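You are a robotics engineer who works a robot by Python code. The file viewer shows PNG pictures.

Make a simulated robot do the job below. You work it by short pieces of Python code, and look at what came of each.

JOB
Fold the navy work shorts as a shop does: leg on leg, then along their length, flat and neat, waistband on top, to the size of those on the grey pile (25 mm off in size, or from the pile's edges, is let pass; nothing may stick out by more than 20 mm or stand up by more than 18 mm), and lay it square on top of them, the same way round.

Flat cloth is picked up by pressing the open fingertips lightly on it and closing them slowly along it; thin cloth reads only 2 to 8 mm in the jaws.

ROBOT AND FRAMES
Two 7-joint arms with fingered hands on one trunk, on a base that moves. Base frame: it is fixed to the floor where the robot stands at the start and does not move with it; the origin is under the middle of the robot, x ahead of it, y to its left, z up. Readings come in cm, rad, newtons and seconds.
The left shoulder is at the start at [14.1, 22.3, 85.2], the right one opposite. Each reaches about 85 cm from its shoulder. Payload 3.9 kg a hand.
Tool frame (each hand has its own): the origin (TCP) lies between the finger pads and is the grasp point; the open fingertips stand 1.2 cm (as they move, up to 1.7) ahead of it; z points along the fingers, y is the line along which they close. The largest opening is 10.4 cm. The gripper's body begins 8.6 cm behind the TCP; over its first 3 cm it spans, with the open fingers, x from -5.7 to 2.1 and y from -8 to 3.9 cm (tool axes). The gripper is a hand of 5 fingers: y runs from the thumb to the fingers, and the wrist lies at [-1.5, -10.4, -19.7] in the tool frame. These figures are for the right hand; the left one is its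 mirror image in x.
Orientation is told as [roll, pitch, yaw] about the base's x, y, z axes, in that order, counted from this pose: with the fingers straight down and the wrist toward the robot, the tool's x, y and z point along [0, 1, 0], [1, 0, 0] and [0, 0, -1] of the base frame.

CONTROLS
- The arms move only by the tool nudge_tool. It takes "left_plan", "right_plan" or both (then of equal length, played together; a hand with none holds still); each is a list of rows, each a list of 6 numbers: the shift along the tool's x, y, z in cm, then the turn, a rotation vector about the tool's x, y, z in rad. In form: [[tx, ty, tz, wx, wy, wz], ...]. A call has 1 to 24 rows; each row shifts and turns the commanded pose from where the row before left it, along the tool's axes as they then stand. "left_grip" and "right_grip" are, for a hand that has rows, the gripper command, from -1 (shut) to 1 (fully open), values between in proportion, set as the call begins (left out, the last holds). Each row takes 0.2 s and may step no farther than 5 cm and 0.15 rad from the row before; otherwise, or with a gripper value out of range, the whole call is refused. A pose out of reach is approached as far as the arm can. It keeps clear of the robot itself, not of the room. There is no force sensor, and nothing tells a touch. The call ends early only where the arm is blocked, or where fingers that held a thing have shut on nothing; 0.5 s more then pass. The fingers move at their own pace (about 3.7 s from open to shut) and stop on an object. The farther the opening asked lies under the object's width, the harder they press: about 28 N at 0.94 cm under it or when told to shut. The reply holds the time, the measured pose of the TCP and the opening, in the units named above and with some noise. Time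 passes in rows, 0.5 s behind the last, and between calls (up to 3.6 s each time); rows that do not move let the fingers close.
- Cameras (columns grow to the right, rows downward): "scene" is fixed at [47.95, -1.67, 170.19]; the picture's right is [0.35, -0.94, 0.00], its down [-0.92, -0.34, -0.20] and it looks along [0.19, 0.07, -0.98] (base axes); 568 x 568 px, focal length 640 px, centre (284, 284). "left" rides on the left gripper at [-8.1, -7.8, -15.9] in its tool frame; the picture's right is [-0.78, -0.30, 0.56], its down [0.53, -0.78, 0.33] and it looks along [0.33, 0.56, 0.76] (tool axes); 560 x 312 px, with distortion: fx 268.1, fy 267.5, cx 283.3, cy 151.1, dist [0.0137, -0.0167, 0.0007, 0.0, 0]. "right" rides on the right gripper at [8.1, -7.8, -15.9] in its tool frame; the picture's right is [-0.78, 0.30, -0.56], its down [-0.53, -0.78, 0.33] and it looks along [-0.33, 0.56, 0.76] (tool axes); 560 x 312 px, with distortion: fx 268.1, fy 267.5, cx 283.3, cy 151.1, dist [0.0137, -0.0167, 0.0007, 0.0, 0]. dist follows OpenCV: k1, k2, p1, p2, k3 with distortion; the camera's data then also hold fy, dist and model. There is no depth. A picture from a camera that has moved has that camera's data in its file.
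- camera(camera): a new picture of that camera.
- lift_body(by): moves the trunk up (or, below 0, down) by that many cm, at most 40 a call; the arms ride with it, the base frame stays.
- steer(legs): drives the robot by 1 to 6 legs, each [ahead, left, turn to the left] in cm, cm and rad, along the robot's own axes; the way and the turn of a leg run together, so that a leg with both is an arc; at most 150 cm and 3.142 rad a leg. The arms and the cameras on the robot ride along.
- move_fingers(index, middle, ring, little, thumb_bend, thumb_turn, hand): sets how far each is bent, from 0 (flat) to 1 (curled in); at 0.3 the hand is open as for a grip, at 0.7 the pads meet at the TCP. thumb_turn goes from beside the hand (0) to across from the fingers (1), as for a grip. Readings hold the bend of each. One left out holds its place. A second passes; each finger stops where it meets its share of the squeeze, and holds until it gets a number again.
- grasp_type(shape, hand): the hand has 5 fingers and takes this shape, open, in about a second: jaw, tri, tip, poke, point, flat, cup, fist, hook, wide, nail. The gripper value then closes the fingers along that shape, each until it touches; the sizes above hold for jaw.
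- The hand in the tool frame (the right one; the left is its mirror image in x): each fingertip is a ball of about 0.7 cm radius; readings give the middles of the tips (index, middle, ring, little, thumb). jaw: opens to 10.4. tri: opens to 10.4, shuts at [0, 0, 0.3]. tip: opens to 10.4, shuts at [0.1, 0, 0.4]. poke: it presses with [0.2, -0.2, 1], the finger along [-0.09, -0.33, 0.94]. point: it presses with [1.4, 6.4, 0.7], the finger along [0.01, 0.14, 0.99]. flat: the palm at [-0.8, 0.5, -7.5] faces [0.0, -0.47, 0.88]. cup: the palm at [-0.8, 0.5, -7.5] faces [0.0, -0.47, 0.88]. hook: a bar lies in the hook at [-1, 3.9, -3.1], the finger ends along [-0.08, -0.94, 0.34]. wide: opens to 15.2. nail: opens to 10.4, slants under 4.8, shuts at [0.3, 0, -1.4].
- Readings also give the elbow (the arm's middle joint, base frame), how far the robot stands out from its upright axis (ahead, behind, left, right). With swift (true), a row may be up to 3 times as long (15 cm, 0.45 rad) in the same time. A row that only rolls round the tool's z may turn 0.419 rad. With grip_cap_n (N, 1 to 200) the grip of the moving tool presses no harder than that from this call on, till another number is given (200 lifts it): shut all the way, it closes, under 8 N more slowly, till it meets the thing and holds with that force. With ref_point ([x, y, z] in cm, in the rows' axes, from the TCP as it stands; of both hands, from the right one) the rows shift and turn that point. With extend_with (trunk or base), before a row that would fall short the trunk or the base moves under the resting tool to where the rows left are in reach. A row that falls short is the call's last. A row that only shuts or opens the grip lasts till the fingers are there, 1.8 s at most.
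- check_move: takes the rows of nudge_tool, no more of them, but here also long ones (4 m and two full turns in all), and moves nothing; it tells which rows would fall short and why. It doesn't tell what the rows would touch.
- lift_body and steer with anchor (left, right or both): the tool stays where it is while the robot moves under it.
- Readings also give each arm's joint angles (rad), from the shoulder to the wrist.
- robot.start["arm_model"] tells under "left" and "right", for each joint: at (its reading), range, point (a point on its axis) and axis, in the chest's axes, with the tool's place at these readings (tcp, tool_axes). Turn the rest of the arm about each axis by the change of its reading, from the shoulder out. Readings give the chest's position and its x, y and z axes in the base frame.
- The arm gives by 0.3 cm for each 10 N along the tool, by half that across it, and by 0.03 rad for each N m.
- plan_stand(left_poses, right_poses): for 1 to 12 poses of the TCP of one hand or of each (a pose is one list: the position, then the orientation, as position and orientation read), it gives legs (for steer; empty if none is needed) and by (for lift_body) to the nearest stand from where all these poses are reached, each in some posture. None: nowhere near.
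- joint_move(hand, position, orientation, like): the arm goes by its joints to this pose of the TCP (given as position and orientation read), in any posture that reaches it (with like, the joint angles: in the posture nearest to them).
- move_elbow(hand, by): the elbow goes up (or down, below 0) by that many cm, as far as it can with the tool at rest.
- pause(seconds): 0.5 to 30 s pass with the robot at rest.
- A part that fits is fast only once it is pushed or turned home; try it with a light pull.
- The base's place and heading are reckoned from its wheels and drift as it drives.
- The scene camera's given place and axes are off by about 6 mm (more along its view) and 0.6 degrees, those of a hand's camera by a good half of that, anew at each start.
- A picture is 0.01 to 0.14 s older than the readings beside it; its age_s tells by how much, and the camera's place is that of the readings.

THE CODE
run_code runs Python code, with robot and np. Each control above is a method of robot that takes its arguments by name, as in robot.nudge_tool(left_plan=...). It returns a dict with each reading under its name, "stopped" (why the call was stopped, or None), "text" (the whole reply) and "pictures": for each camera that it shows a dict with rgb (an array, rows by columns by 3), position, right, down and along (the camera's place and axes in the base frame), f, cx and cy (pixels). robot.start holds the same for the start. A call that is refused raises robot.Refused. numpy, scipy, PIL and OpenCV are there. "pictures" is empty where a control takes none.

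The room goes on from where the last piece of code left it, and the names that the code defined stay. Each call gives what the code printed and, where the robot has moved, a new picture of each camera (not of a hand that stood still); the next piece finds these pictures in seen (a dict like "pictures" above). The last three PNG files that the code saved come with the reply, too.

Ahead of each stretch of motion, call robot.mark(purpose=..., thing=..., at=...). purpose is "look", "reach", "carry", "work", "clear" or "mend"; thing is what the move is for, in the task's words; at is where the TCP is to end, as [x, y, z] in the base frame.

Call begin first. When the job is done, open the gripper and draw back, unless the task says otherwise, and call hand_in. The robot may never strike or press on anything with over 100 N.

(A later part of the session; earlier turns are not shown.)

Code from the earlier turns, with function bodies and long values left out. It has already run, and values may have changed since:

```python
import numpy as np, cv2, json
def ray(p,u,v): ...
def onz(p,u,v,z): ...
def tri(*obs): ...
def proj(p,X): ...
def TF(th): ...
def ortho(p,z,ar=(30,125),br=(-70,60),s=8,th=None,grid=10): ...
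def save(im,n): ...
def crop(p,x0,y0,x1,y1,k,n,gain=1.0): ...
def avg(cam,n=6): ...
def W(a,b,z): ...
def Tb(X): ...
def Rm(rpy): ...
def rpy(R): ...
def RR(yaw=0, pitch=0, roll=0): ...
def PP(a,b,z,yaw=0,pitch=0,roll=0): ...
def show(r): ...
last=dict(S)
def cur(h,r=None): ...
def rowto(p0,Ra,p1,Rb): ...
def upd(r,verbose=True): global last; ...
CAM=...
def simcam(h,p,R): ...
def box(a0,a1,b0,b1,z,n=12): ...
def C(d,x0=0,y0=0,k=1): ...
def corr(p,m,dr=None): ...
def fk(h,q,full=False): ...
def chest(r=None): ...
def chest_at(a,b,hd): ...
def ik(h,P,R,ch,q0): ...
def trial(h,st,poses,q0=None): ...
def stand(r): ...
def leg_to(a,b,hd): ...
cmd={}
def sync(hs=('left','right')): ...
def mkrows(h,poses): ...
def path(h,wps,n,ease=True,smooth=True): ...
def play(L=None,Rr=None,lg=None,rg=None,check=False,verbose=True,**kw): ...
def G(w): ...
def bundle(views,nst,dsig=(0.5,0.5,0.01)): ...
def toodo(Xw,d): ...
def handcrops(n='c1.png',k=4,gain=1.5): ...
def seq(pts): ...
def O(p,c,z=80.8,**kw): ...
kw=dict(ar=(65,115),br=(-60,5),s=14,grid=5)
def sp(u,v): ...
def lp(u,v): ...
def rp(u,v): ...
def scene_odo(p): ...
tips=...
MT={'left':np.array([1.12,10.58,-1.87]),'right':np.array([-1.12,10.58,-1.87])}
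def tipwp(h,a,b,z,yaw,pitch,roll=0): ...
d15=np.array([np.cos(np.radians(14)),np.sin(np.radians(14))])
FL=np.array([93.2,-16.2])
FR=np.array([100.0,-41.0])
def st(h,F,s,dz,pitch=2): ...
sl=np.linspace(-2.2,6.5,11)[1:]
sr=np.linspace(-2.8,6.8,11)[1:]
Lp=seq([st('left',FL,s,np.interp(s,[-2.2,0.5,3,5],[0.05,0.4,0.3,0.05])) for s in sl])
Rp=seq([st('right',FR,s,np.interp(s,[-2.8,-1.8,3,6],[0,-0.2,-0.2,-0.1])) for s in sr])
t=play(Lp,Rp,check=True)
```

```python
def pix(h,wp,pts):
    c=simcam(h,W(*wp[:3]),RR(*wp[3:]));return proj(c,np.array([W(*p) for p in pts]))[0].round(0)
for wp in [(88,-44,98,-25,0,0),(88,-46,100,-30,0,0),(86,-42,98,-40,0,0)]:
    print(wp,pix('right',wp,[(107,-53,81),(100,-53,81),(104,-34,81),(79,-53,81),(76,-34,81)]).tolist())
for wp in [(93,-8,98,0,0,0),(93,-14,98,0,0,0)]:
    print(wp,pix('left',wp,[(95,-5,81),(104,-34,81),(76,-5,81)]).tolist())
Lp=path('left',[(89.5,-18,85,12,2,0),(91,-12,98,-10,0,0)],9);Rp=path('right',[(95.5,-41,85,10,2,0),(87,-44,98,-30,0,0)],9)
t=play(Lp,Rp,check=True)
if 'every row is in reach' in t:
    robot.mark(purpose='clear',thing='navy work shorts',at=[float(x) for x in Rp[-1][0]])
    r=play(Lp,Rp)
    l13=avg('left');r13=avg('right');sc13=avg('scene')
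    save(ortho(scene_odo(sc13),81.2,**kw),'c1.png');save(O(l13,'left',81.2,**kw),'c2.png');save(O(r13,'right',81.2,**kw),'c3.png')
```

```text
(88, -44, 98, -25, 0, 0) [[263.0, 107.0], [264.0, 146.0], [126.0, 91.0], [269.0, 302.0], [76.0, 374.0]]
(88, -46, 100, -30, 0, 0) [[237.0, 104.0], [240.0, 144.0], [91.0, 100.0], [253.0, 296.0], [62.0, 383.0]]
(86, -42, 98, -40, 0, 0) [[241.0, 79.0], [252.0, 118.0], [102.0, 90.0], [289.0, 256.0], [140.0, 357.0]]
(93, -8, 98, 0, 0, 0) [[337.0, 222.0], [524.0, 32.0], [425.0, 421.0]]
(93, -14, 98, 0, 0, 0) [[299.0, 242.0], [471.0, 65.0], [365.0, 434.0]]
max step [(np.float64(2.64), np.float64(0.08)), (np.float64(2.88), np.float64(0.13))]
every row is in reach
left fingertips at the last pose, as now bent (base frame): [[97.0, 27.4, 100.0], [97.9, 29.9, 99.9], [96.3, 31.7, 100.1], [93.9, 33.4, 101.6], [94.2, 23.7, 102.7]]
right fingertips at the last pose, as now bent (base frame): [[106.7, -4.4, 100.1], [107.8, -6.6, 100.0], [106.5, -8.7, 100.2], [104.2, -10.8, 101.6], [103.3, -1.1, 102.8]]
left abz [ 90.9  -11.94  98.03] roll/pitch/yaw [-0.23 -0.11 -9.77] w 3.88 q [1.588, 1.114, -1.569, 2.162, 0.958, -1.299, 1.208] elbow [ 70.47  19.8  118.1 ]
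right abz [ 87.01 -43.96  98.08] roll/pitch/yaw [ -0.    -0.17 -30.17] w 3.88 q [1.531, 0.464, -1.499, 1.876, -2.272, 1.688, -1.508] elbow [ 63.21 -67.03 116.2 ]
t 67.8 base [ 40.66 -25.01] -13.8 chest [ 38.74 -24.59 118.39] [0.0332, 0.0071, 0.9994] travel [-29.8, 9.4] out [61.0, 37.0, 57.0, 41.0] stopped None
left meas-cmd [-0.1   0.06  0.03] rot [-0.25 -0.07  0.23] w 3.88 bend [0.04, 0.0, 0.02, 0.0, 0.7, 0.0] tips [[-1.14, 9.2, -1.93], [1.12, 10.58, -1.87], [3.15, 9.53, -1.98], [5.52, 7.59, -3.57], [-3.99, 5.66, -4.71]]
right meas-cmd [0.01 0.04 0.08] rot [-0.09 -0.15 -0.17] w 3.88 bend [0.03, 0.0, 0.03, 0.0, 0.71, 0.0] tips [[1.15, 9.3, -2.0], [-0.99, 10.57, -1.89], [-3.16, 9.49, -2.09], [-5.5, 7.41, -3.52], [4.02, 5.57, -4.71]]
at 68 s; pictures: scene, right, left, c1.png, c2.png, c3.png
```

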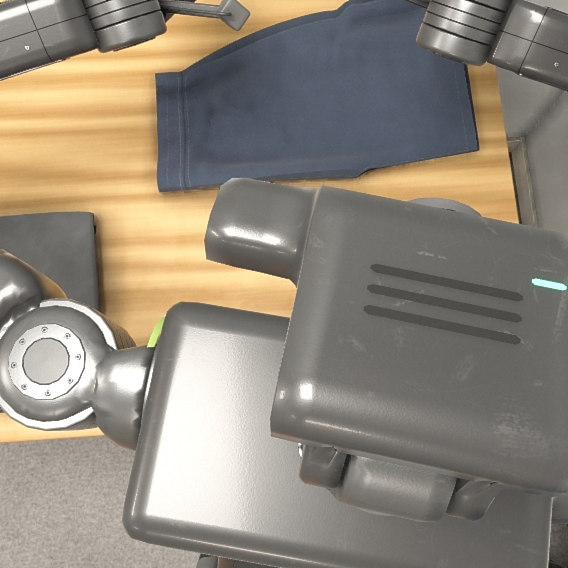

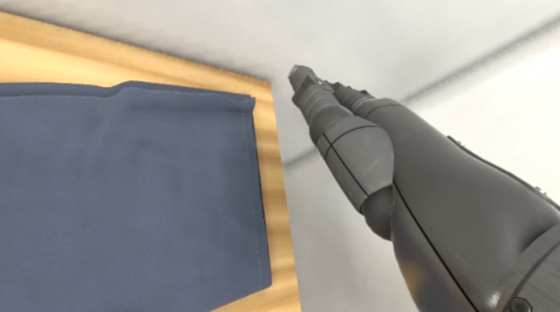

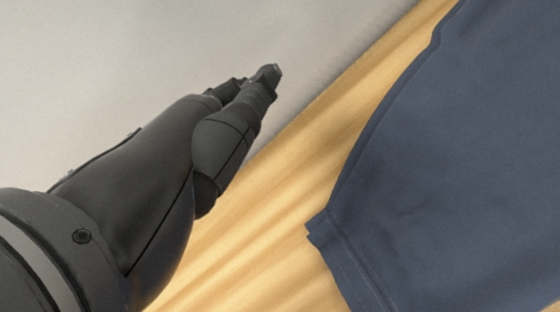

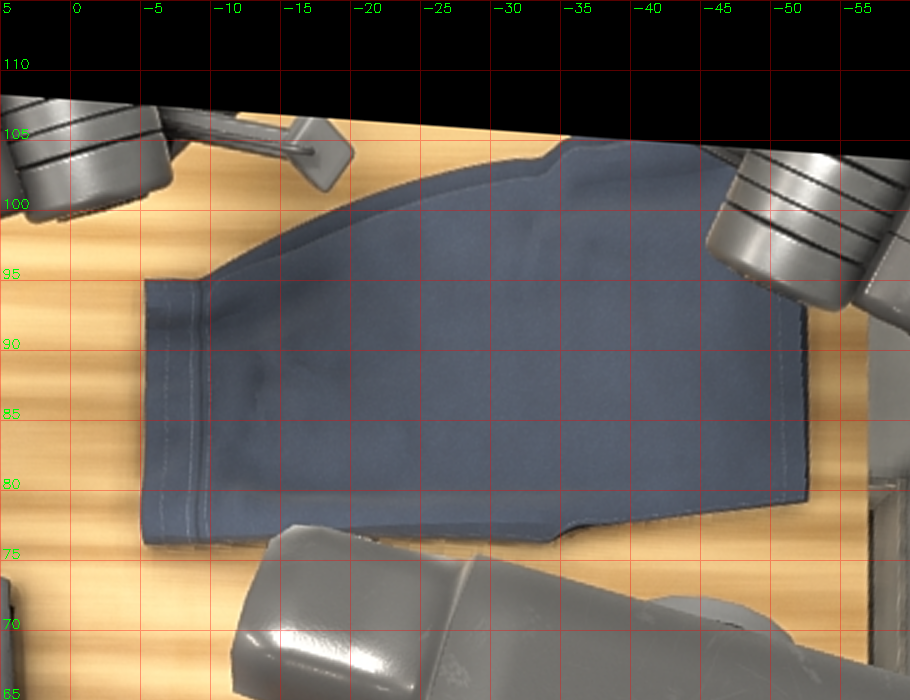

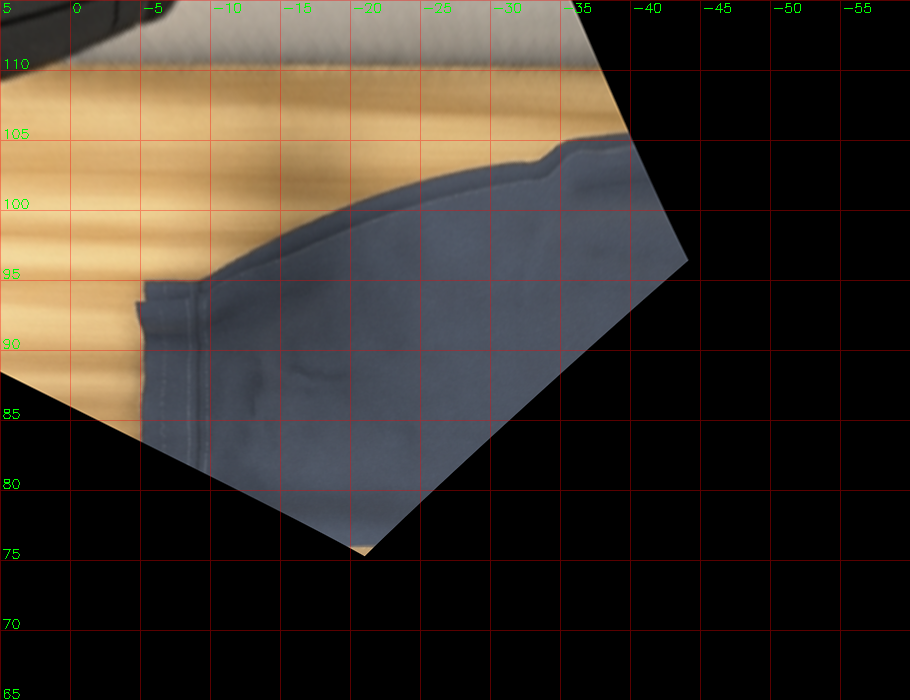

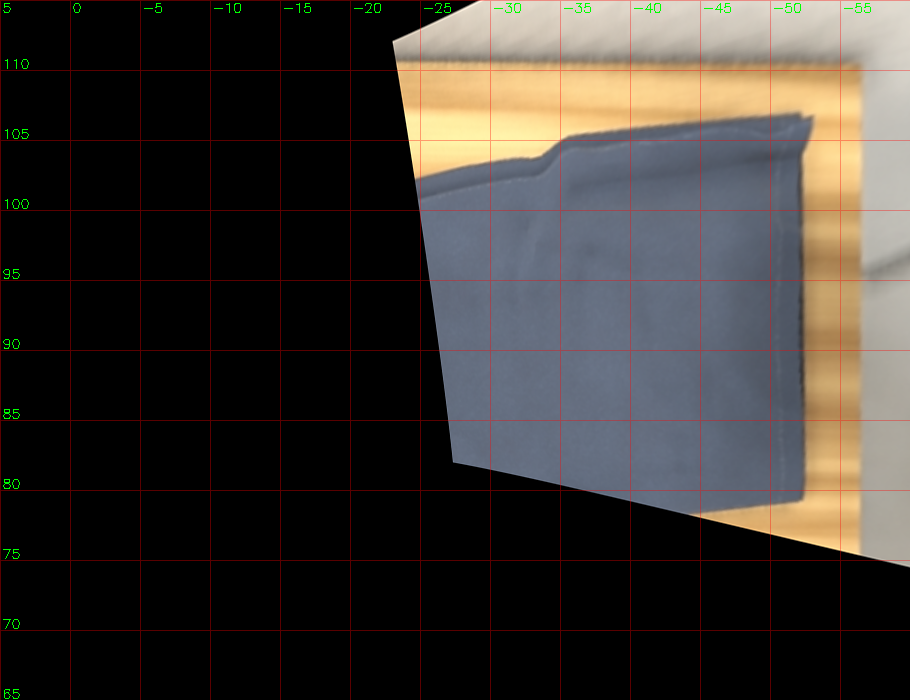

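```python
crop(r13,90,60,280,180,6,'c1.png',1.5)
crop(l13,280,150,440,312,6,'c2.png',2.0)
crop(sc13,145,40,265,140,8,'c3.png',1.8)
```

```text
at 68 s; pictures: c1.png, c2.png, c3.png
```

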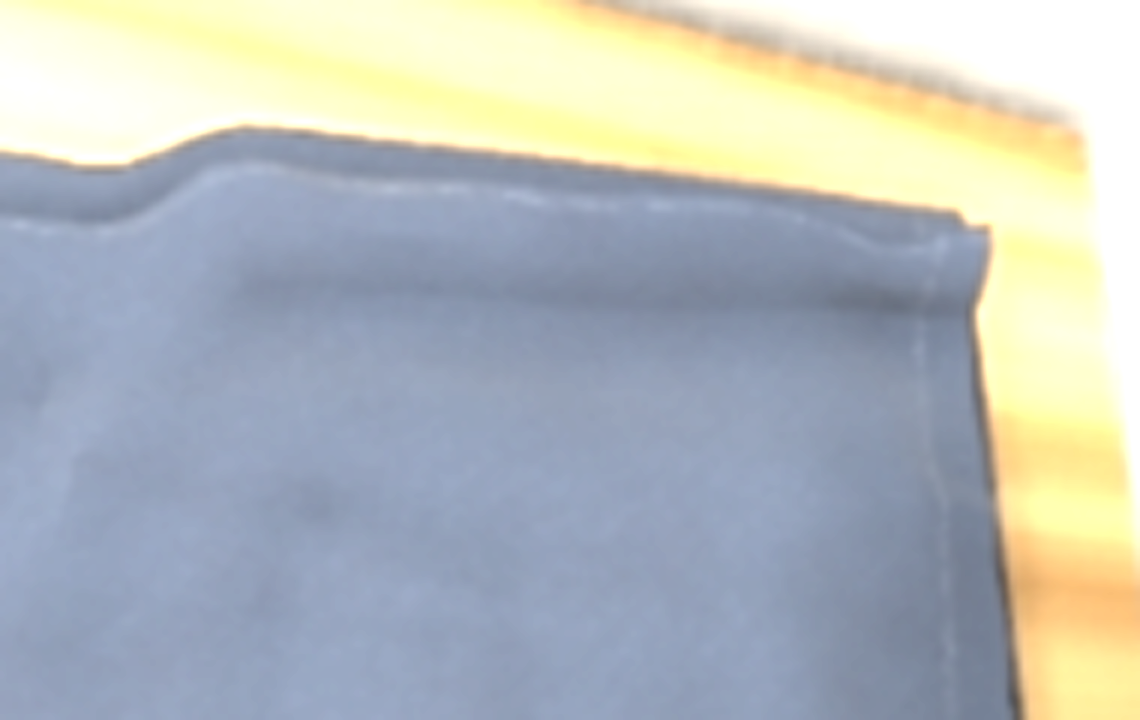

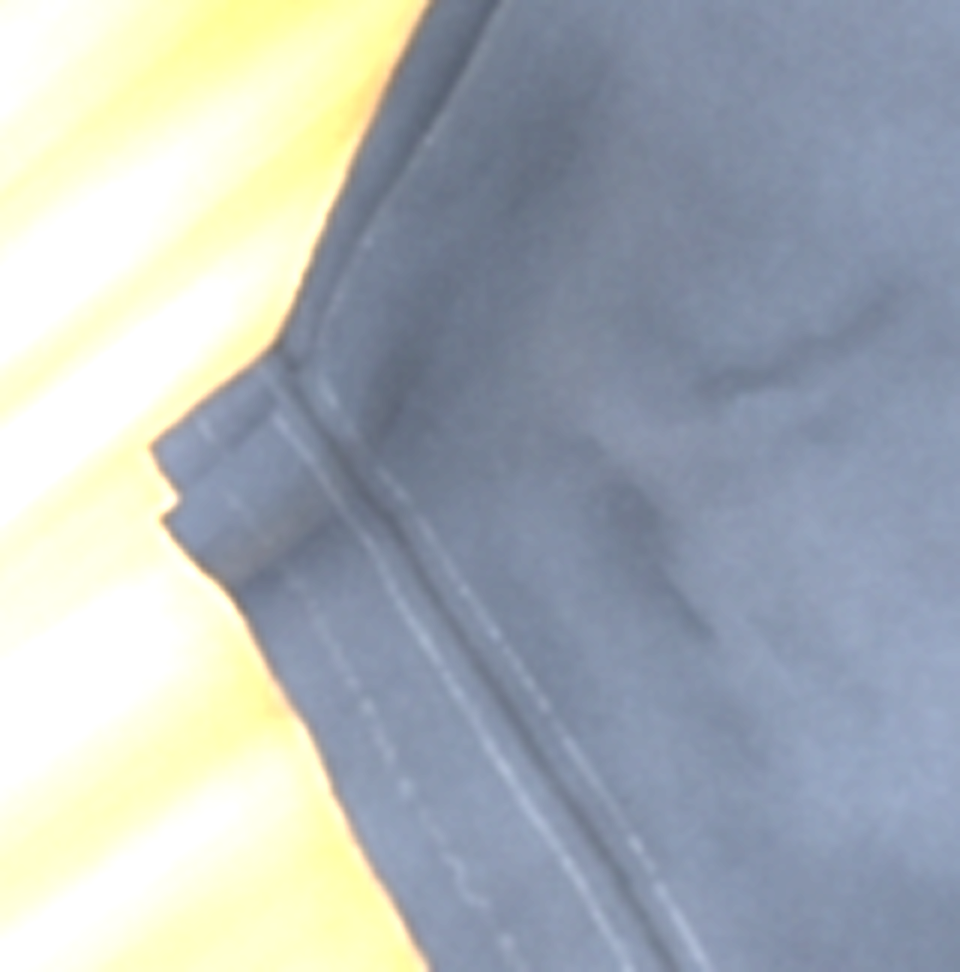

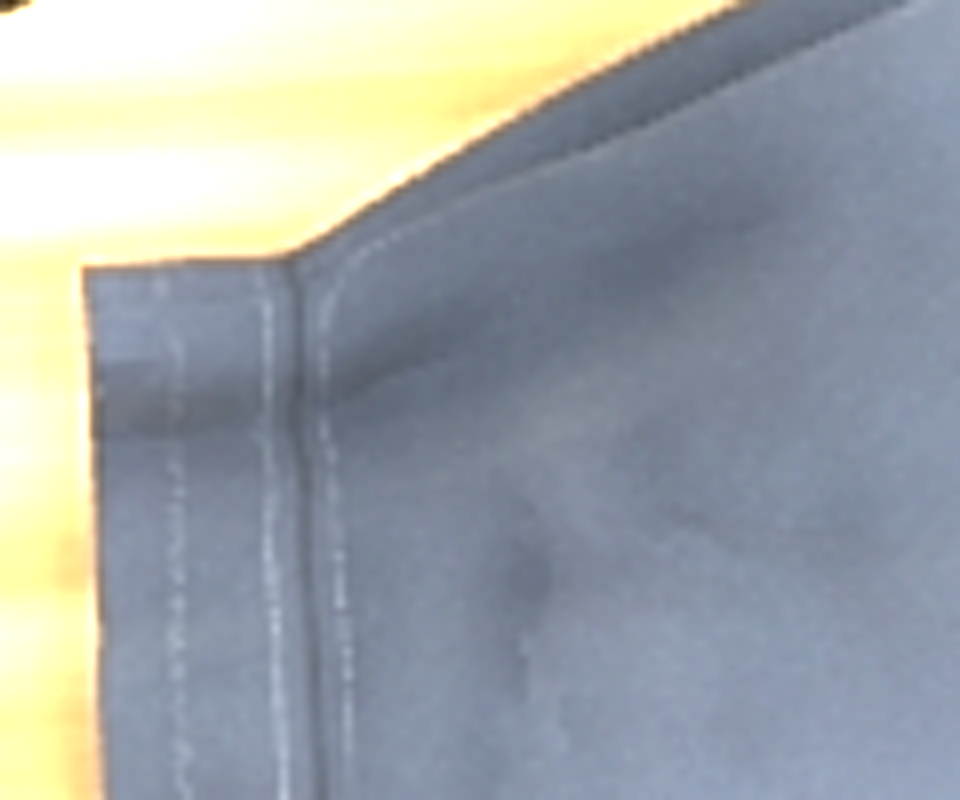

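```python
Lp=path('left',[tipwp('left',89,-7.6,86,0,0),tipwp('left',90.3,-7.6,83.2,0,0)],8);Rp=path('right',[tipwp('right',101,-49.2,86,0,0),tipwp('right',102.3,-49.2,83.0,0,0)],8)
prof=[(1,82.7),(2,82.3),(2.9,81.9),(3.3,81.5),(3.3,81.2),(3.3,81.2),(3.3,81.2)]
Lp+=seq([tipwp('left',90.3+d,-7.6,z,0,0) for d,z in prof]);Rp+=seq([tipwp('right',102.3+d,-49.2,z-0.05,0,0) for d,z in prof])
t=play(Lp,Rp,check=True)
if 'every row is in reach' in t:
    robot.mark(purpose='mend',thing='navy work shorts: raised corners',at=[float(x) for x in Rp[-1][0]])
    r=play(Lp,Rp)
    for h in('left','right'): print(tips(h))
```

```text
max step [(np.float64(3.73), np.float64(0.04)), (np.float64(2.88), np.float64(0.123))]
every row is in reach
left fingertips at the last pose, as now bent (base frame): [[88.1, 28.8, 81.4], [88.5, 31.4, 81.3], [86.6, 32.8, 81.5], [83.9, 34.1, 83.0], [86.0, 24.7, 84.0]]
right fingertips at the last pose, as now bent (base frame): [[114.4, -0.2, 81.4], [116.4, -1.6, 81.3], [116.3, -4.0, 81.5], [115.4, -6.9, 82.9], [109.8, 1.0, 84.1]]
left abz [82.91 -8.7  79.44] roll/pitch/yaw [-0.11 -0.11  0.03] w 3.88 q [1.176, 1.122, -1.836, 2.241, 0.298, -1.237, 1.744] elbow [ 68.56  20.44 111.1 ]
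right abz [ 95.06 -48.07  79.36] roll/pitch/yaw [-0.11 -0.11  0.14] w 3.88 q [1.267, 0.48, -1.651, 1.386, -2.384, 0.848, -2.154] elbow [ 61.33 -67.06 108.1 ]
t 71.1 base [ 40.66 -25.01] -13.8 chest [ 38.74 -24.62 118.25] [0.034, 0.007, 0.9994] travel [-29.8, 9.4] out [70.0, 37.0, 58.0, 43.0] stopped None
left meas-cmd [-0.11  0.02  0.11] rot [-0.11 -0.11  0.03] w 3.88 bend [0.04, 0.0, 0.02, 0.0, 0.7, 0.0] tips [[-1.14, 9.2, -1.93], [1.15, 10.53, -2.02], [3.15, 9.53, -1.98], [5.52, 7.59, -3.57], [-3.99, 5.66, -4.71]]
right meas-cmd [0.04 0.01 0.08] rot [-0.11 -0.11  0.14] w 3.88 bend [0.03, 0.0, 0.03, 0.0, 0.71, 0.0] tips [[1.15, 9.3, -2.0], [-0.99, 10.57, -1.89], [-3.16, 9.49, -2.09], [-5.5, 7.41, -3.52], [4.02, 5.57, -4.71]]
[[ 92.1   -9.83  81.39]
 [ 93.43  -7.54  81.48]
 [ 92.43  -5.54  81.43]
 [ 90.49  -3.17  83.01]
 [ 88.56 -12.68  84.17]]
[[104.36 -46.89  81.38]
 [105.63 -49.03  81.27]
 [104.56 -51.2   81.48]
 [102.48 -53.54  82.91]
 [100.61 -44.03  84.07]]
at 71 s; pictures: scene, right, left
```

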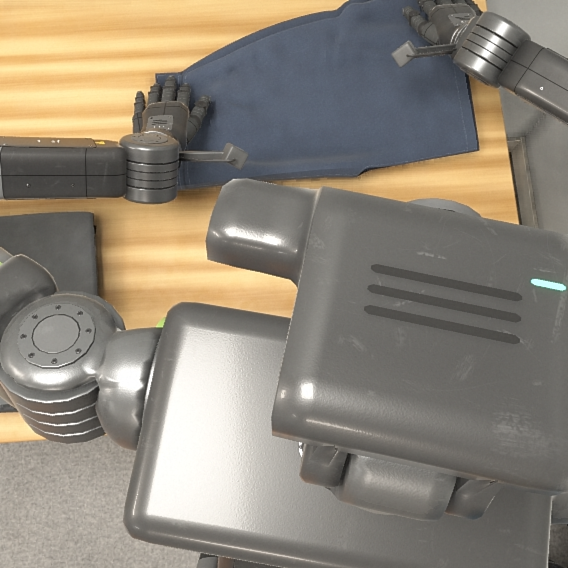

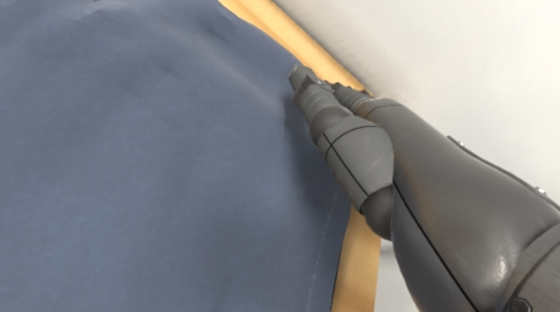

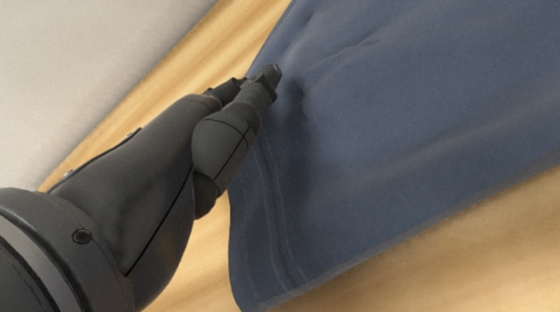

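```python
robot.mark(purpose='mend',thing='navy work shorts: raised corners',at=[float(x) for x in W(*tipwp('right',105.6,-49.2,80.7,0,0)[:3])])
Lp=seq([tipwp('left',93.6,-7.6,80.75,0,0)]*4);Rp=seq([tipwp('right',105.6,-49.2,80.65,0,0)]*4)
r=play(Lp,Rp)
Lp=path('left',[(83.2,-8.7,83.5,0,0,0),(90,-13,95,-20,0,0)],8);Rp=path('right',[(95,-48,83.5,0,0,0),(86,-42,95,-35,0,0)],8)
t=play(Lp,Rp,check=True)
if 'every row is in reach' in t:
    robot.mark(purpose='reach',thing='navy work shorts, length fold',at=[float(x) for x in Rp[-1][0]])
    r=play(Lp,Rp)
    l14=avg('left');r14=avg('right');sc14=avg('scene')
    crop(r14,60,20,300,180,5,'c1.png',1.5)
    crop(l14,240,130,440,312,5,'c2.png',2.0)
    save(ortho(scene_odo(sc14),81.2,**kw),'c3.png')
```

```text
left abz [82.9  -8.67 79.08] roll/pitch/yaw [-0.11 -0.69 -0.03] w 3.88 q [1.164, 1.119, -1.838, 2.234, 0.274, -1.236, 1.754] elbow [ 68.52  20.35 110.8 ]
right abz [ 95.03 -48.05  78.99] roll/pitch/yaw [-0.11 -0.52  0.03] w 3.88 q [1.258, 0.478, -1.653, 1.381, -2.402, 0.84, -2.143] elbow [ 61.28 -66.92 107.8 ]
t 72.1 base [ 40.66 -25.01] -13.8 chest [ 38.66 -24.62 118.25] [0.0334, 0.0067, 0.9994] travel [-29.8, 9.4] out [70.0, 37.0, 58.0, 43.0] stopped None
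left meas-cmd [-0.12  0.05  0.2 ] rot [-0.11 -0.69 -0.03] w 3.88 bend [0.04, 0.0, 0.02, 0.0, 0.7, 0.0] tips [[-1.08, 9.39, -1.99], [1.11, 10.69, -1.99], [3.15, 9.53, -1.98], [5.52, 7.59, -3.57], [-3.99, 5.66, -4.71]]
right meas-cmd [0.01 0.03 0.21] rot [-0.11 -0.52  0.03] w 3.88 bend [0.03, 0.0, 0.03, 0.0, 0.71, 0.0] tips [[1.15, 9.3, -2.0], [-1.02, 10.7, -2.02], [-3.16, 9.49, -2.09], [-5.5, 7.41, -3.52], [4.02, 5.57, -4.71]]
max step [(np.float64(2.96), np.float64(0.086)), (np.float64(3.25), np.float64(0.147))]
every row is in reach
left fingertips at the last pose, as now bent (base frame): [[96.7, 24.5, 97.0], [97.9, 26.8, 97.0], [96.6, 28.8, 97.1], [94.5, 31.0, 98.6], [93.2, 21.4, 99.7]]
right fingertips at the last pose, as now bent (base frame): [[105.0, -3.8, 97.2], [105.9, -6.1, 97.1], [104.4, -8.1, 97.2], [102.0, -9.9, 98.6], [101.9, -0.2, 99.8]]
left abz [ 89.93 -13.06  95.09] roll/pitch/yaw [  0.11  -0.11 -19.85] w 3.88 q [1.538, 1.131, -1.613, 2.169, 0.925, -1.148, 1.08] elbow [ 70.    20.23 117.1 ]
right abz [ 86.03 -41.99  95.1 ] roll/pitch/yaw [  0.11  -0.29 -35.04] w 3.88 q [1.477, 0.396, -1.534, 1.873, -2.323, 1.751, -1.365] elbow [ 64.38 -65.14 114.4 ]
t 74.4 base [ 40.66 -25.01] -13.8 chest [ 38.75 -24.6  118.33] [0.0336, 0.0071, 0.9994] travel [-29.8, 9.4] out [59.0, 37.0, 58.0, 39.0] stopped None
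left meas-cmd [-0.07 -0.06  0.09] rot [ 0.07 -0.15  0.15] w 3.88 bend [0.04, 0.0, 0.02, 0.0, 0.7, 0.0] tips [[-1.09, 9.22, -2.03], [1.17, 10.62, -2.07], [3.15, 9.53, -1.98], [5.52, 7.59, -3.57], [-3.99, 5.66, -4.71]]
right meas-cmd [0.03 0.01 0.1 ] rot [-0.07 -0.3  -0.04] w 3.88 bend [0.03, 0.0, 0.03, 0.0, 0.71, 0.0] tips [[1.15, 9.3, -2.0], [-0.97, 10.55, -1.89], [-3.16, 9.49, -2.09], [-5.5, 7.41, -3.52], [4.02, 5.57, -4.71]]
at 74 s; pictures: scene, right, left, c1.png, c2.png, c3.png
```

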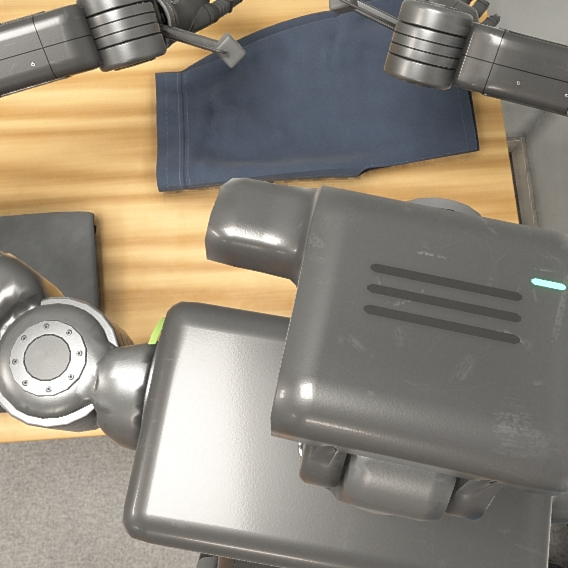

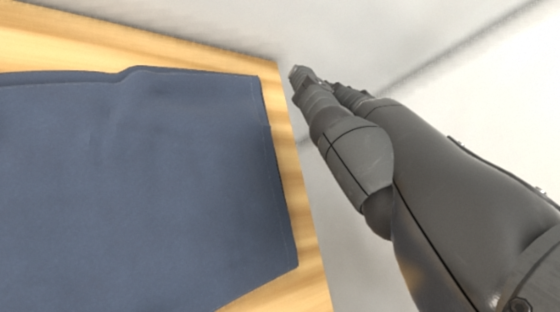

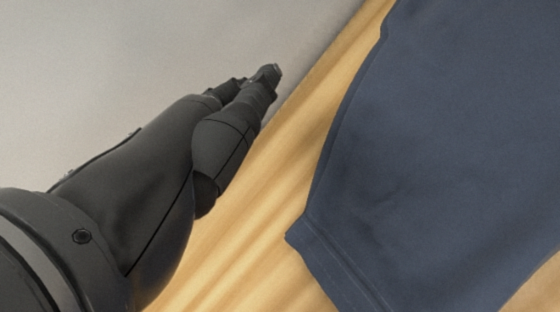

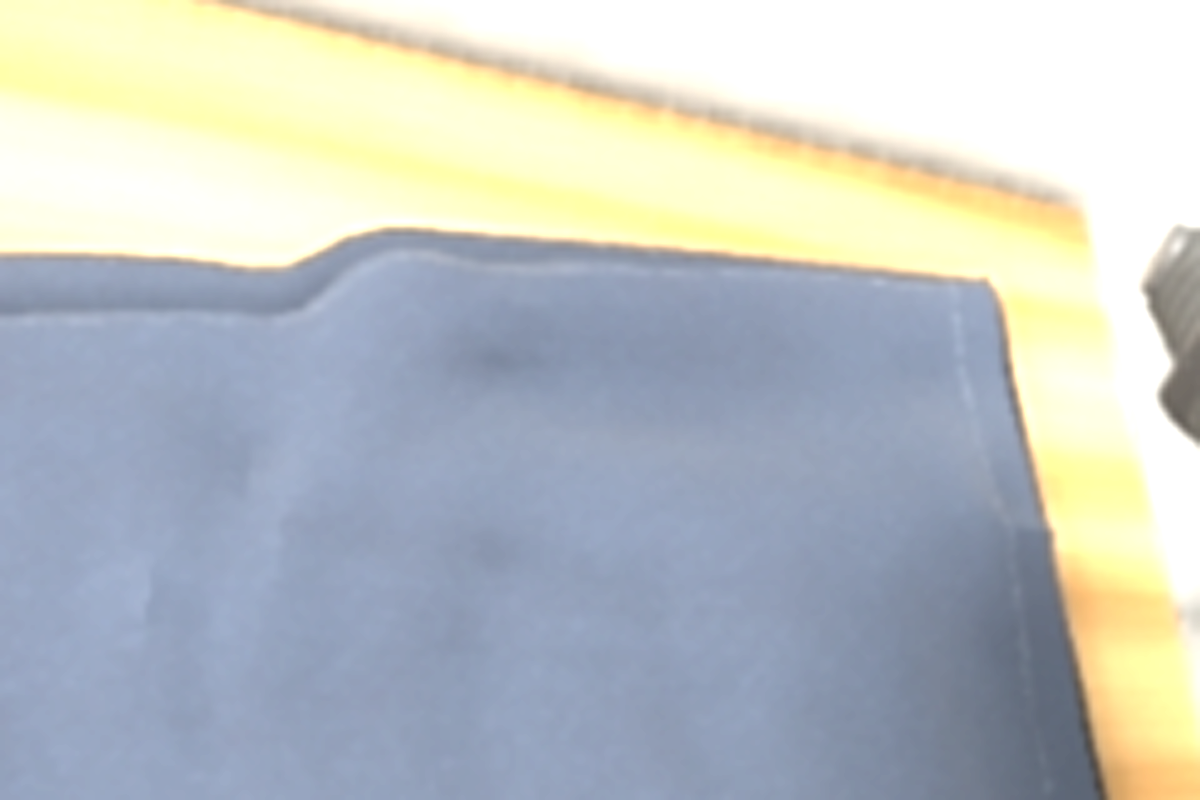

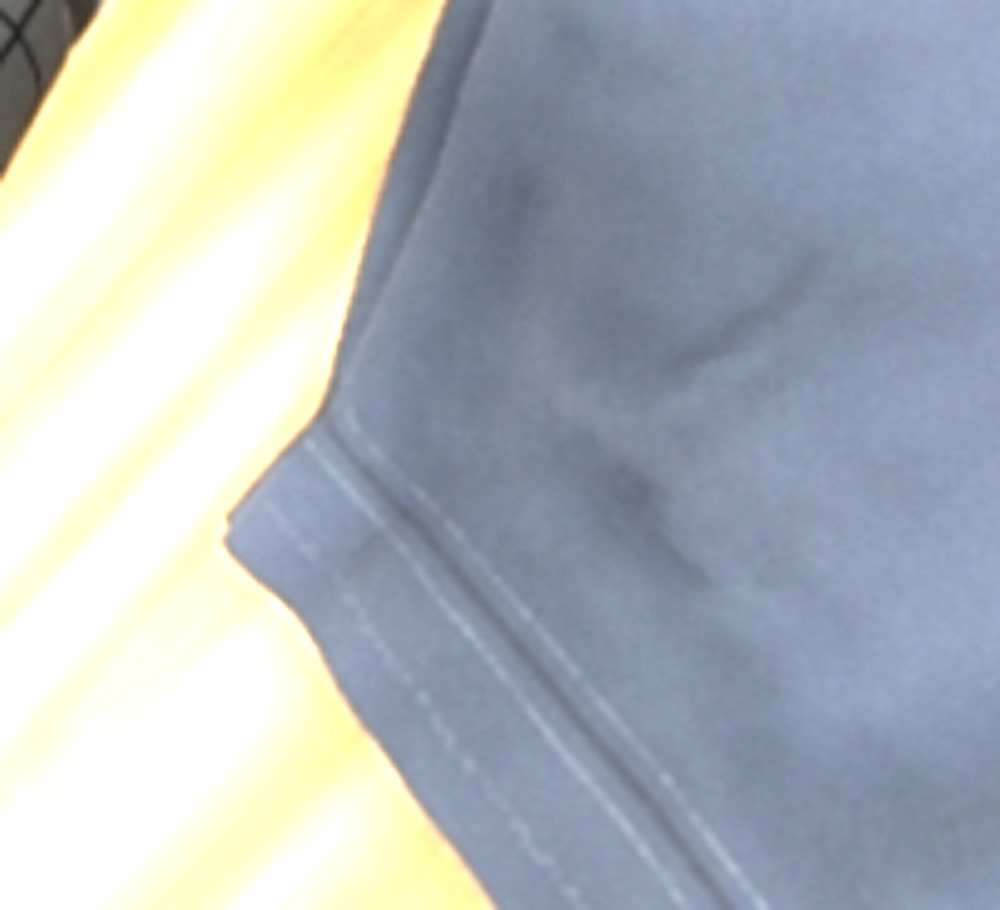

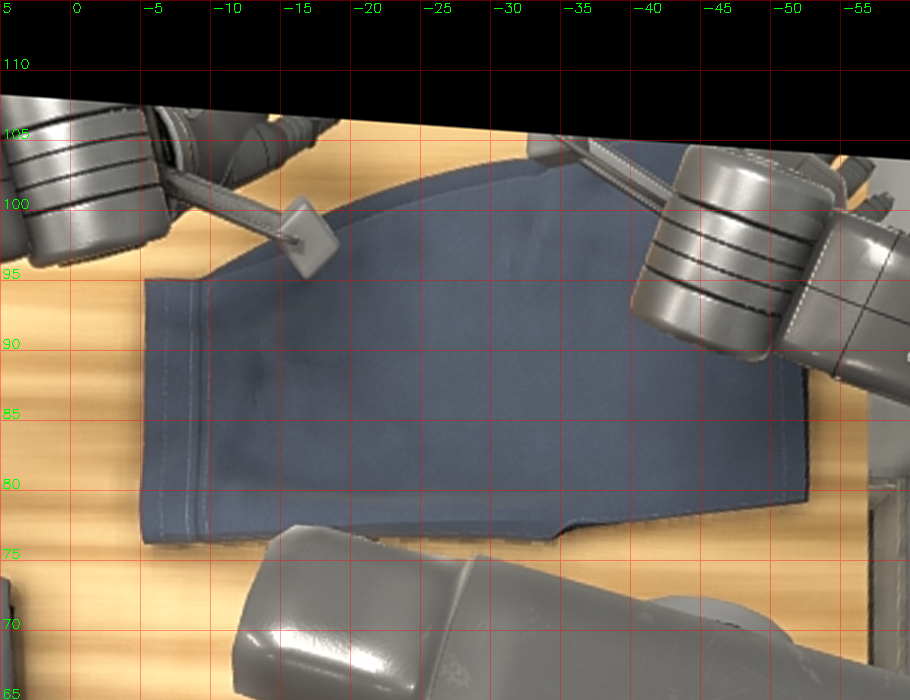

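```python
def camgap(Lp,Rp):
    g=[]
    for (pl,Rl),(pr,Rr) in zip(Lp,Rp):
        cl=pl+Rl@np.array(CAM['left']['pos']);cr=pr+Rr@np.array(CAM['right']['pos']);g.append(np.linalg.norm(cl-cr))
    return np.round(g,1)
Lp=path('left',[(100.4,-31.35,86.5,-88,0,-5)],13);Rp=path('right',[(79.8,-32.1,86.5,-88,0,5)],13)
print(camgap(Lp,Rp))
robot.mark(purpose='reach',thing='navy work shorts, length fold',at=[float(x) for x in Rp[-1][0]])
r=upd(robot.grasp_type(shape='jaw',hand='left'),False);r=upd(robot.grasp_type(shape='jaw',hand='right'),False)
t=play(Lp,Rp,check=True)
if 'every row is in reach' in t:
    r=play(Lp,Rp,G(6.2),G(6.2))
    for h in('left','right'): print(tips(h))
    l15=avg('left');r15=avg('right')
    save(O(l15,'left',81.2,**kw),'c1.png');save(O(r15,'right',81.2,**kw),'c2.png')
```

```text
[13.  12.1 11.1  9.9  8.6  7.2  5.9  4.8  4.3  4.6  5.4  6.4  7.2]
max step [(np.float64(2.25), np.float64(0.117)), (np.float64(1.43), np.float64(0.092))]
every row is in reach
left fingertips at the last pose, as now bent (base frame): [[106.4, 6.9, 86.2], [107.9, 7.6, 86.0], [109.5, 8.3, 86.3], [110.8, 9.3, 88.0], [101.7, 17.8, 86.3]]
right fingertips at the last pose, as now bent (base frame): [[89.1, -1.6, 86.5], [87.6, -2.4, 86.1], [86.2, -3.3, 86.5], [84.4, -3.8, 88.2], [84.2, 8.9, 86.4]]
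left abz [100.21 -31.33  86.55] roll/pitch/yaw [ -4.93  -0.11 -88.15] w 6.37 q [1.358, 0.363, -1.473, 0.874, 1.962, -1.063, -0.948] elbow [ 79.75  -1.78 110.8 ]
right abz [ 79.79 -31.98  86.61] roll/pitch/yaw [  4.81  -0.23 -88.26] w 6.26 q [1.442, -0.082, -1.782, 1.534, -1.932, 1.993, -0.19] elbow [ 69.32 -50.48 112.6 ]
t 79.5 base [ 40.66 -25.01] -13.8 chest [ 38.85 -24.6  118.34] [0.0344, 0.0074, 0.9994] travel [-29.8, 9.4] out [67.0, 37.0, 39.0, 28.0] stopped None
left meas-cmd [-0.19  0.02  0.05] rot [-0.11 -0.08 -0.15] w 6.37 bend [0.46, 0.46, 0.46, 0.46, 0.45, 0.99] tips [[-0.55, 3.85, 0.44], [1.07, 3.78, 0.42], [2.79, 3.83, 0.05], [4.35, 4.09, -1.16], [-0.11, -3.91, 0.32]]
right meas-cmd [-0.01  0.12  0.11] rot [-0.24  0.18 -0.26] w 6.26 bend [0.46, 0.46, 0.46, 0.48, 0.46, 0.99] tips [[0.64, 3.83, 0.36], [-1.07, 3.83, 0.4], [-2.77, 4.0, -0.01], [-4.2, 3.65, -0.98], [0.01, -3.9, 0.2]]
[[ 99.75 -35.2   86.17]
 [101.36 -35.08  86.05]
 [103.11 -35.07  86.27]
 [104.78 -35.27  87.34]
 [ 99.95 -27.43  86.23]]
[[ 80.57 -35.79  86.32]
 [ 78.87 -35.84  86.14]
 [ 77.15 -36.07  86.4 ]
 [ 75.63 -35.76  87.25]
 [ 79.7  -28.08  86.4 ]]
at 80 s; pictures: scene, right, left, c1.png, c2.png
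```

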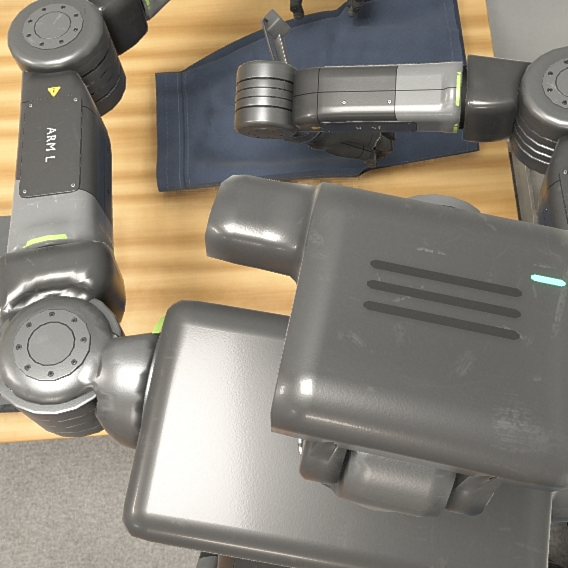

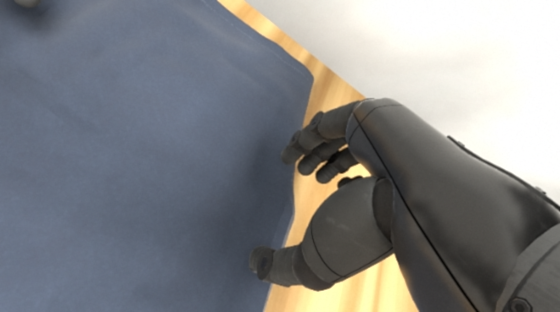

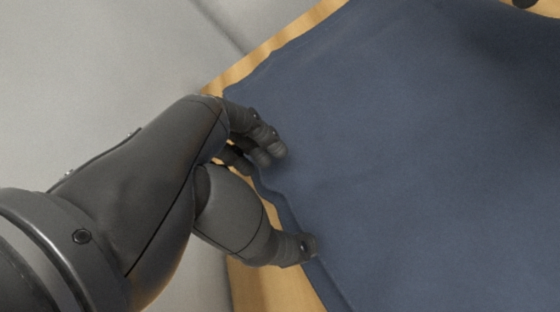

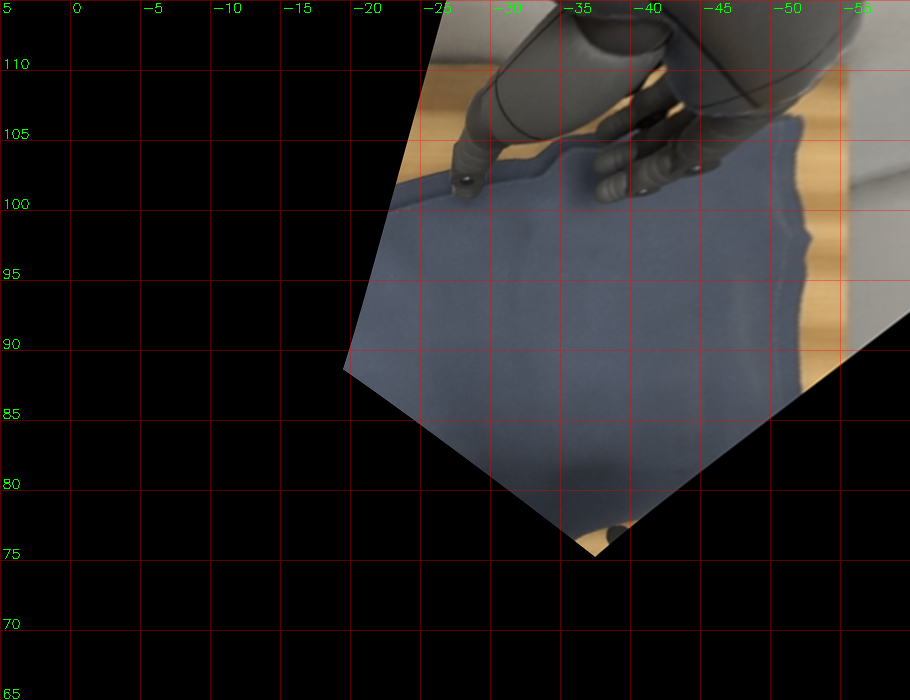

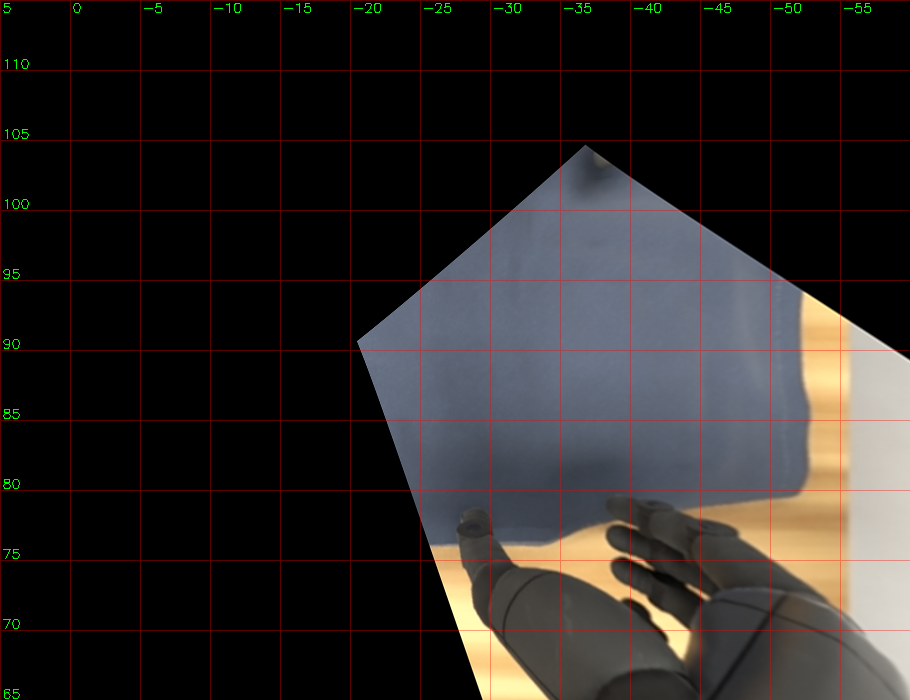

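```python
Lp=path('left',[(100.4,-31.35,81.1,-88,-1,-4)],6);Rp=path('right',[(80.0,-32.15,81.05,-88,-1.5,3)],6)
L2=seq([(100.4,-31.35,z,-88,-1,-4) for z in np.linspace(84,108,9)]);R2=seq([(80.0,-32.15,z,-88,-1.5,3) for z in np.linspace(84,108,9)])
print(camgap(Lp,Rp))
t=play(Lp+L2,Rp+R2,check=True)
t=play(Lp,Rp,check=True)
if 'every row is in reach' in t:
    robot.mark(purpose='reach',thing='navy work shorts, length fold',at=[float(x) for x in Rp[-1][0]])
    r=play(Lp,Rp)
    for h in('left','right'): print(tips(h))
    handcrops()
```

```text
[7.1 6.9 6.7 6.5 6.3 6.2]
max step [(np.float64(3.0), np.float64(0.005)), (np.float64(3.0), np.float64(0.009))]
every row is in reach
left fingertips at the last pose, as now bent (base frame): [[105.4, 8.8, 107.7], [107.0, 9.4, 107.6], [108.4, 10.1, 107.9], [110.0, 10.7, 109.0], [102.6, 15.9, 107.6]]
right fingertips at the last pose, as now bent (base frame): [[88.4, 0.3, 107.8], [86.9, -0.5, 107.7], [85.5, -1.3, 108.0], [83.9, -1.7, 109.0], [84.5, 6.9, 107.7]]
max step [(np.float64(1.12), np.float64(0.005)), (np.float64(1.14), np.float64(0.009))]
every row is in reach
left fingertips at the last pose, as now bent (base frame): [[105.5, 8.8, 80.8], [107.0, 9.4, 80.7], [108.5, 10.2, 81.0], [110.1, 10.7, 82.1], [102.6, 16.0, 80.7]]
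right fingertips at the last pose, as now bent (base frame): [[88.4, 0.3, 80.9], [86.9, -0.4, 80.8], [85.5, -1.2, 81.1], [83.9, -1.6, 82.1], [84.5, 7.0, 80.8]]
left abz [100.29 -31.36  81.51] roll/pitch/yaw [ -3.9   -0.8  -88.03] w 6.33 q [1.271, 0.316, -1.459, 0.768, 1.963, -1.005, -1.061] elbow [ 78.95  -3.07 108.1 ]
right abz [ 80.08 -32.07  81.52] roll/pitch/yaw [  3.21  -1.2  -88.26] w 6.23 q [1.278, -0.101, -1.761, 1.403, -2.107, 1.998, -0.288] elbow [ 68.02 -49.46 107.6 ]
t 81.3 base [ 40.66 -25.01] -13.8 chest [ 38.64 -24.6  118.39] [0.0325, 0.0066, 0.9995] travel [-29.8, 9.4] out [67.0, 37.0, 38.0, 28.0] stopped None
left meas-cmd [-0.11 -0.01  0.41] rot [ 0.2  -0.1  -0.03] w 6.33 bend [0.46, 0.46, 0.46, 0.46, 0.45, 0.99] tips [[-0.55, 3.85, 0.44], [1.11, 3.75, 0.4], [2.79, 3.83, 0.05], [4.35, 4.09, -1.16], [0.01, -4.05, 0.34]]
right meas-cmd [0.08 0.08 0.47] rot [ 0.3  -0.2  -0.26] w 6.23 bend [0.46, 0.46, 0.46, 0.48, 0.47, 1.0] tips [[0.64, 3.83, 0.36], [-1.09, 3.77, 0.26], [-2.77, 4.0, -0.01], [-4.1, 3.64, -1.16], [0.01, -3.9, 0.2]]
[[ 99.84 -35.24  81.16]
 [101.49 -35.08  81.09]
 [103.2  -35.1   81.32]
 [104.84 -35.29  82.43]
 [100.13 -27.32  81.11]]
[[ 80.85 -35.88  81.28]
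 [ 79.12 -35.88  81.28]
 [ 77.43 -36.15  81.46]
 [ 76.03 -35.81  82.52]
 [ 79.98 -28.18  81.24]]
at 81 s; pictures: scene, right, left, c1.png
```

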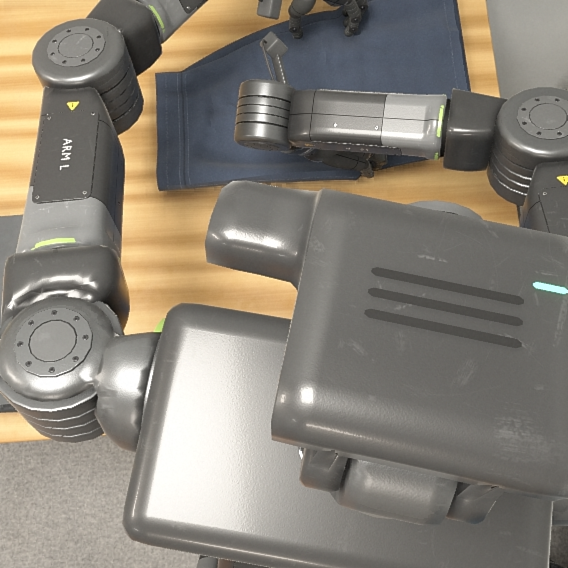

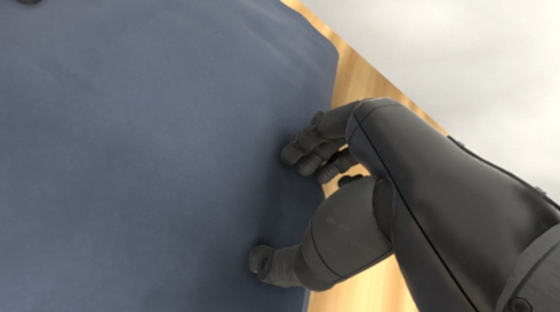

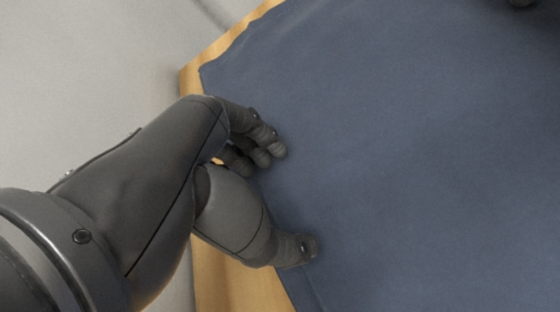

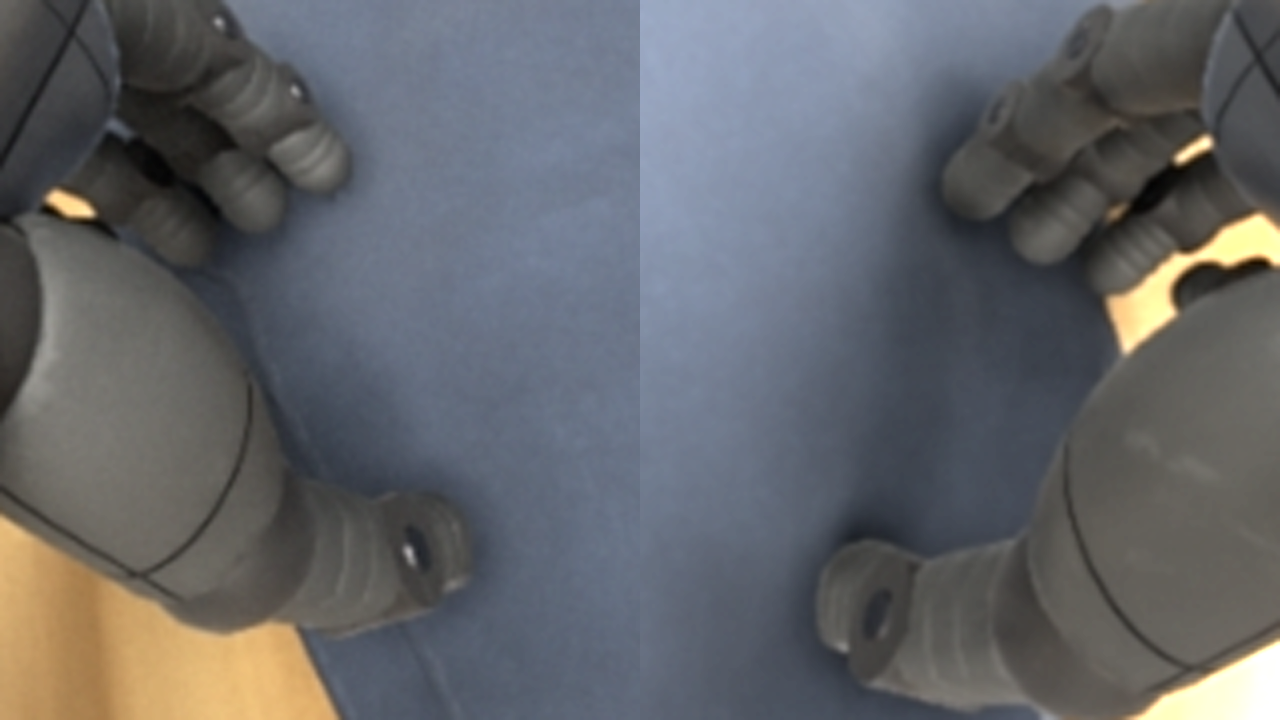

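```python
hold=lambda h,n:[cmd[h]]*n
r=play(hold('left',4),hold('right',4),G(3.0),G(3.0))
l16,r16=handcrops()
sc16=avg('scene');save(ortho(scene_odo(sc16),81.2,**kw),'c2.png');save(O(l16,'left',81.2,**kw),'c3.png')
```

```text
left abz [100.31 -31.51  81.5 ] roll/pitch/yaw [ -3.9   -1.09 -88.03] w 1.5 q [1.269, 0.318, -1.457, 0.773, 1.965, -1.002, -1.063] elbow [ 78.95  -3.07 108.1 ]
right abz [ 80.16 -32.2   81.5 ] roll/pitch/yaw [  3.21  -1.78 -88.26] w 1.5 q [1.278, -0.105, -1.766, 1.398, -2.108, 2.004, -0.288] elbow [ 68.06 -49.37 107.6 ]
t 83.4 base [ 40.66 -25.02] -13.8 chest [ 38.7  -24.65 118.38] [0.0332, 0.0065, 0.9994] travel [-29.8, 9.4] out [67.0, 37.0, 38.0, 28.0] stopped None
left meas-cmd [-0.09 -0.16  0.4 ] rot [-0.08 -0.11 -0.03] w 1.5 bend [0.68, 0.66, 0.7, 0.7, 0.62, 1.0] tips [[-0.52, 0.95, 0.37], [1.04, 1.35, 0.33], [2.72, 0.73, 0.07], [4.31, 0.88, -1.19], [-0.15, -1.53, 0.15]]
right meas-cmd [ 0.16 -0.05  0.45] rot [-0.27 -0.22 -0.26] w 1.5 bend [0.68, 0.66, 0.69, 0.7, 0.63, 1.0] tips [[0.61, 1.08, 0.4], [-1.19, 1.29, 0.36], [-2.74, 0.88, 0.09], [-4.24, 0.87, -1.18], [0.18, -1.35, 0.11]]
at 83 s; pictures: scene, right, left, c1.png, c2.png, c3.png
```

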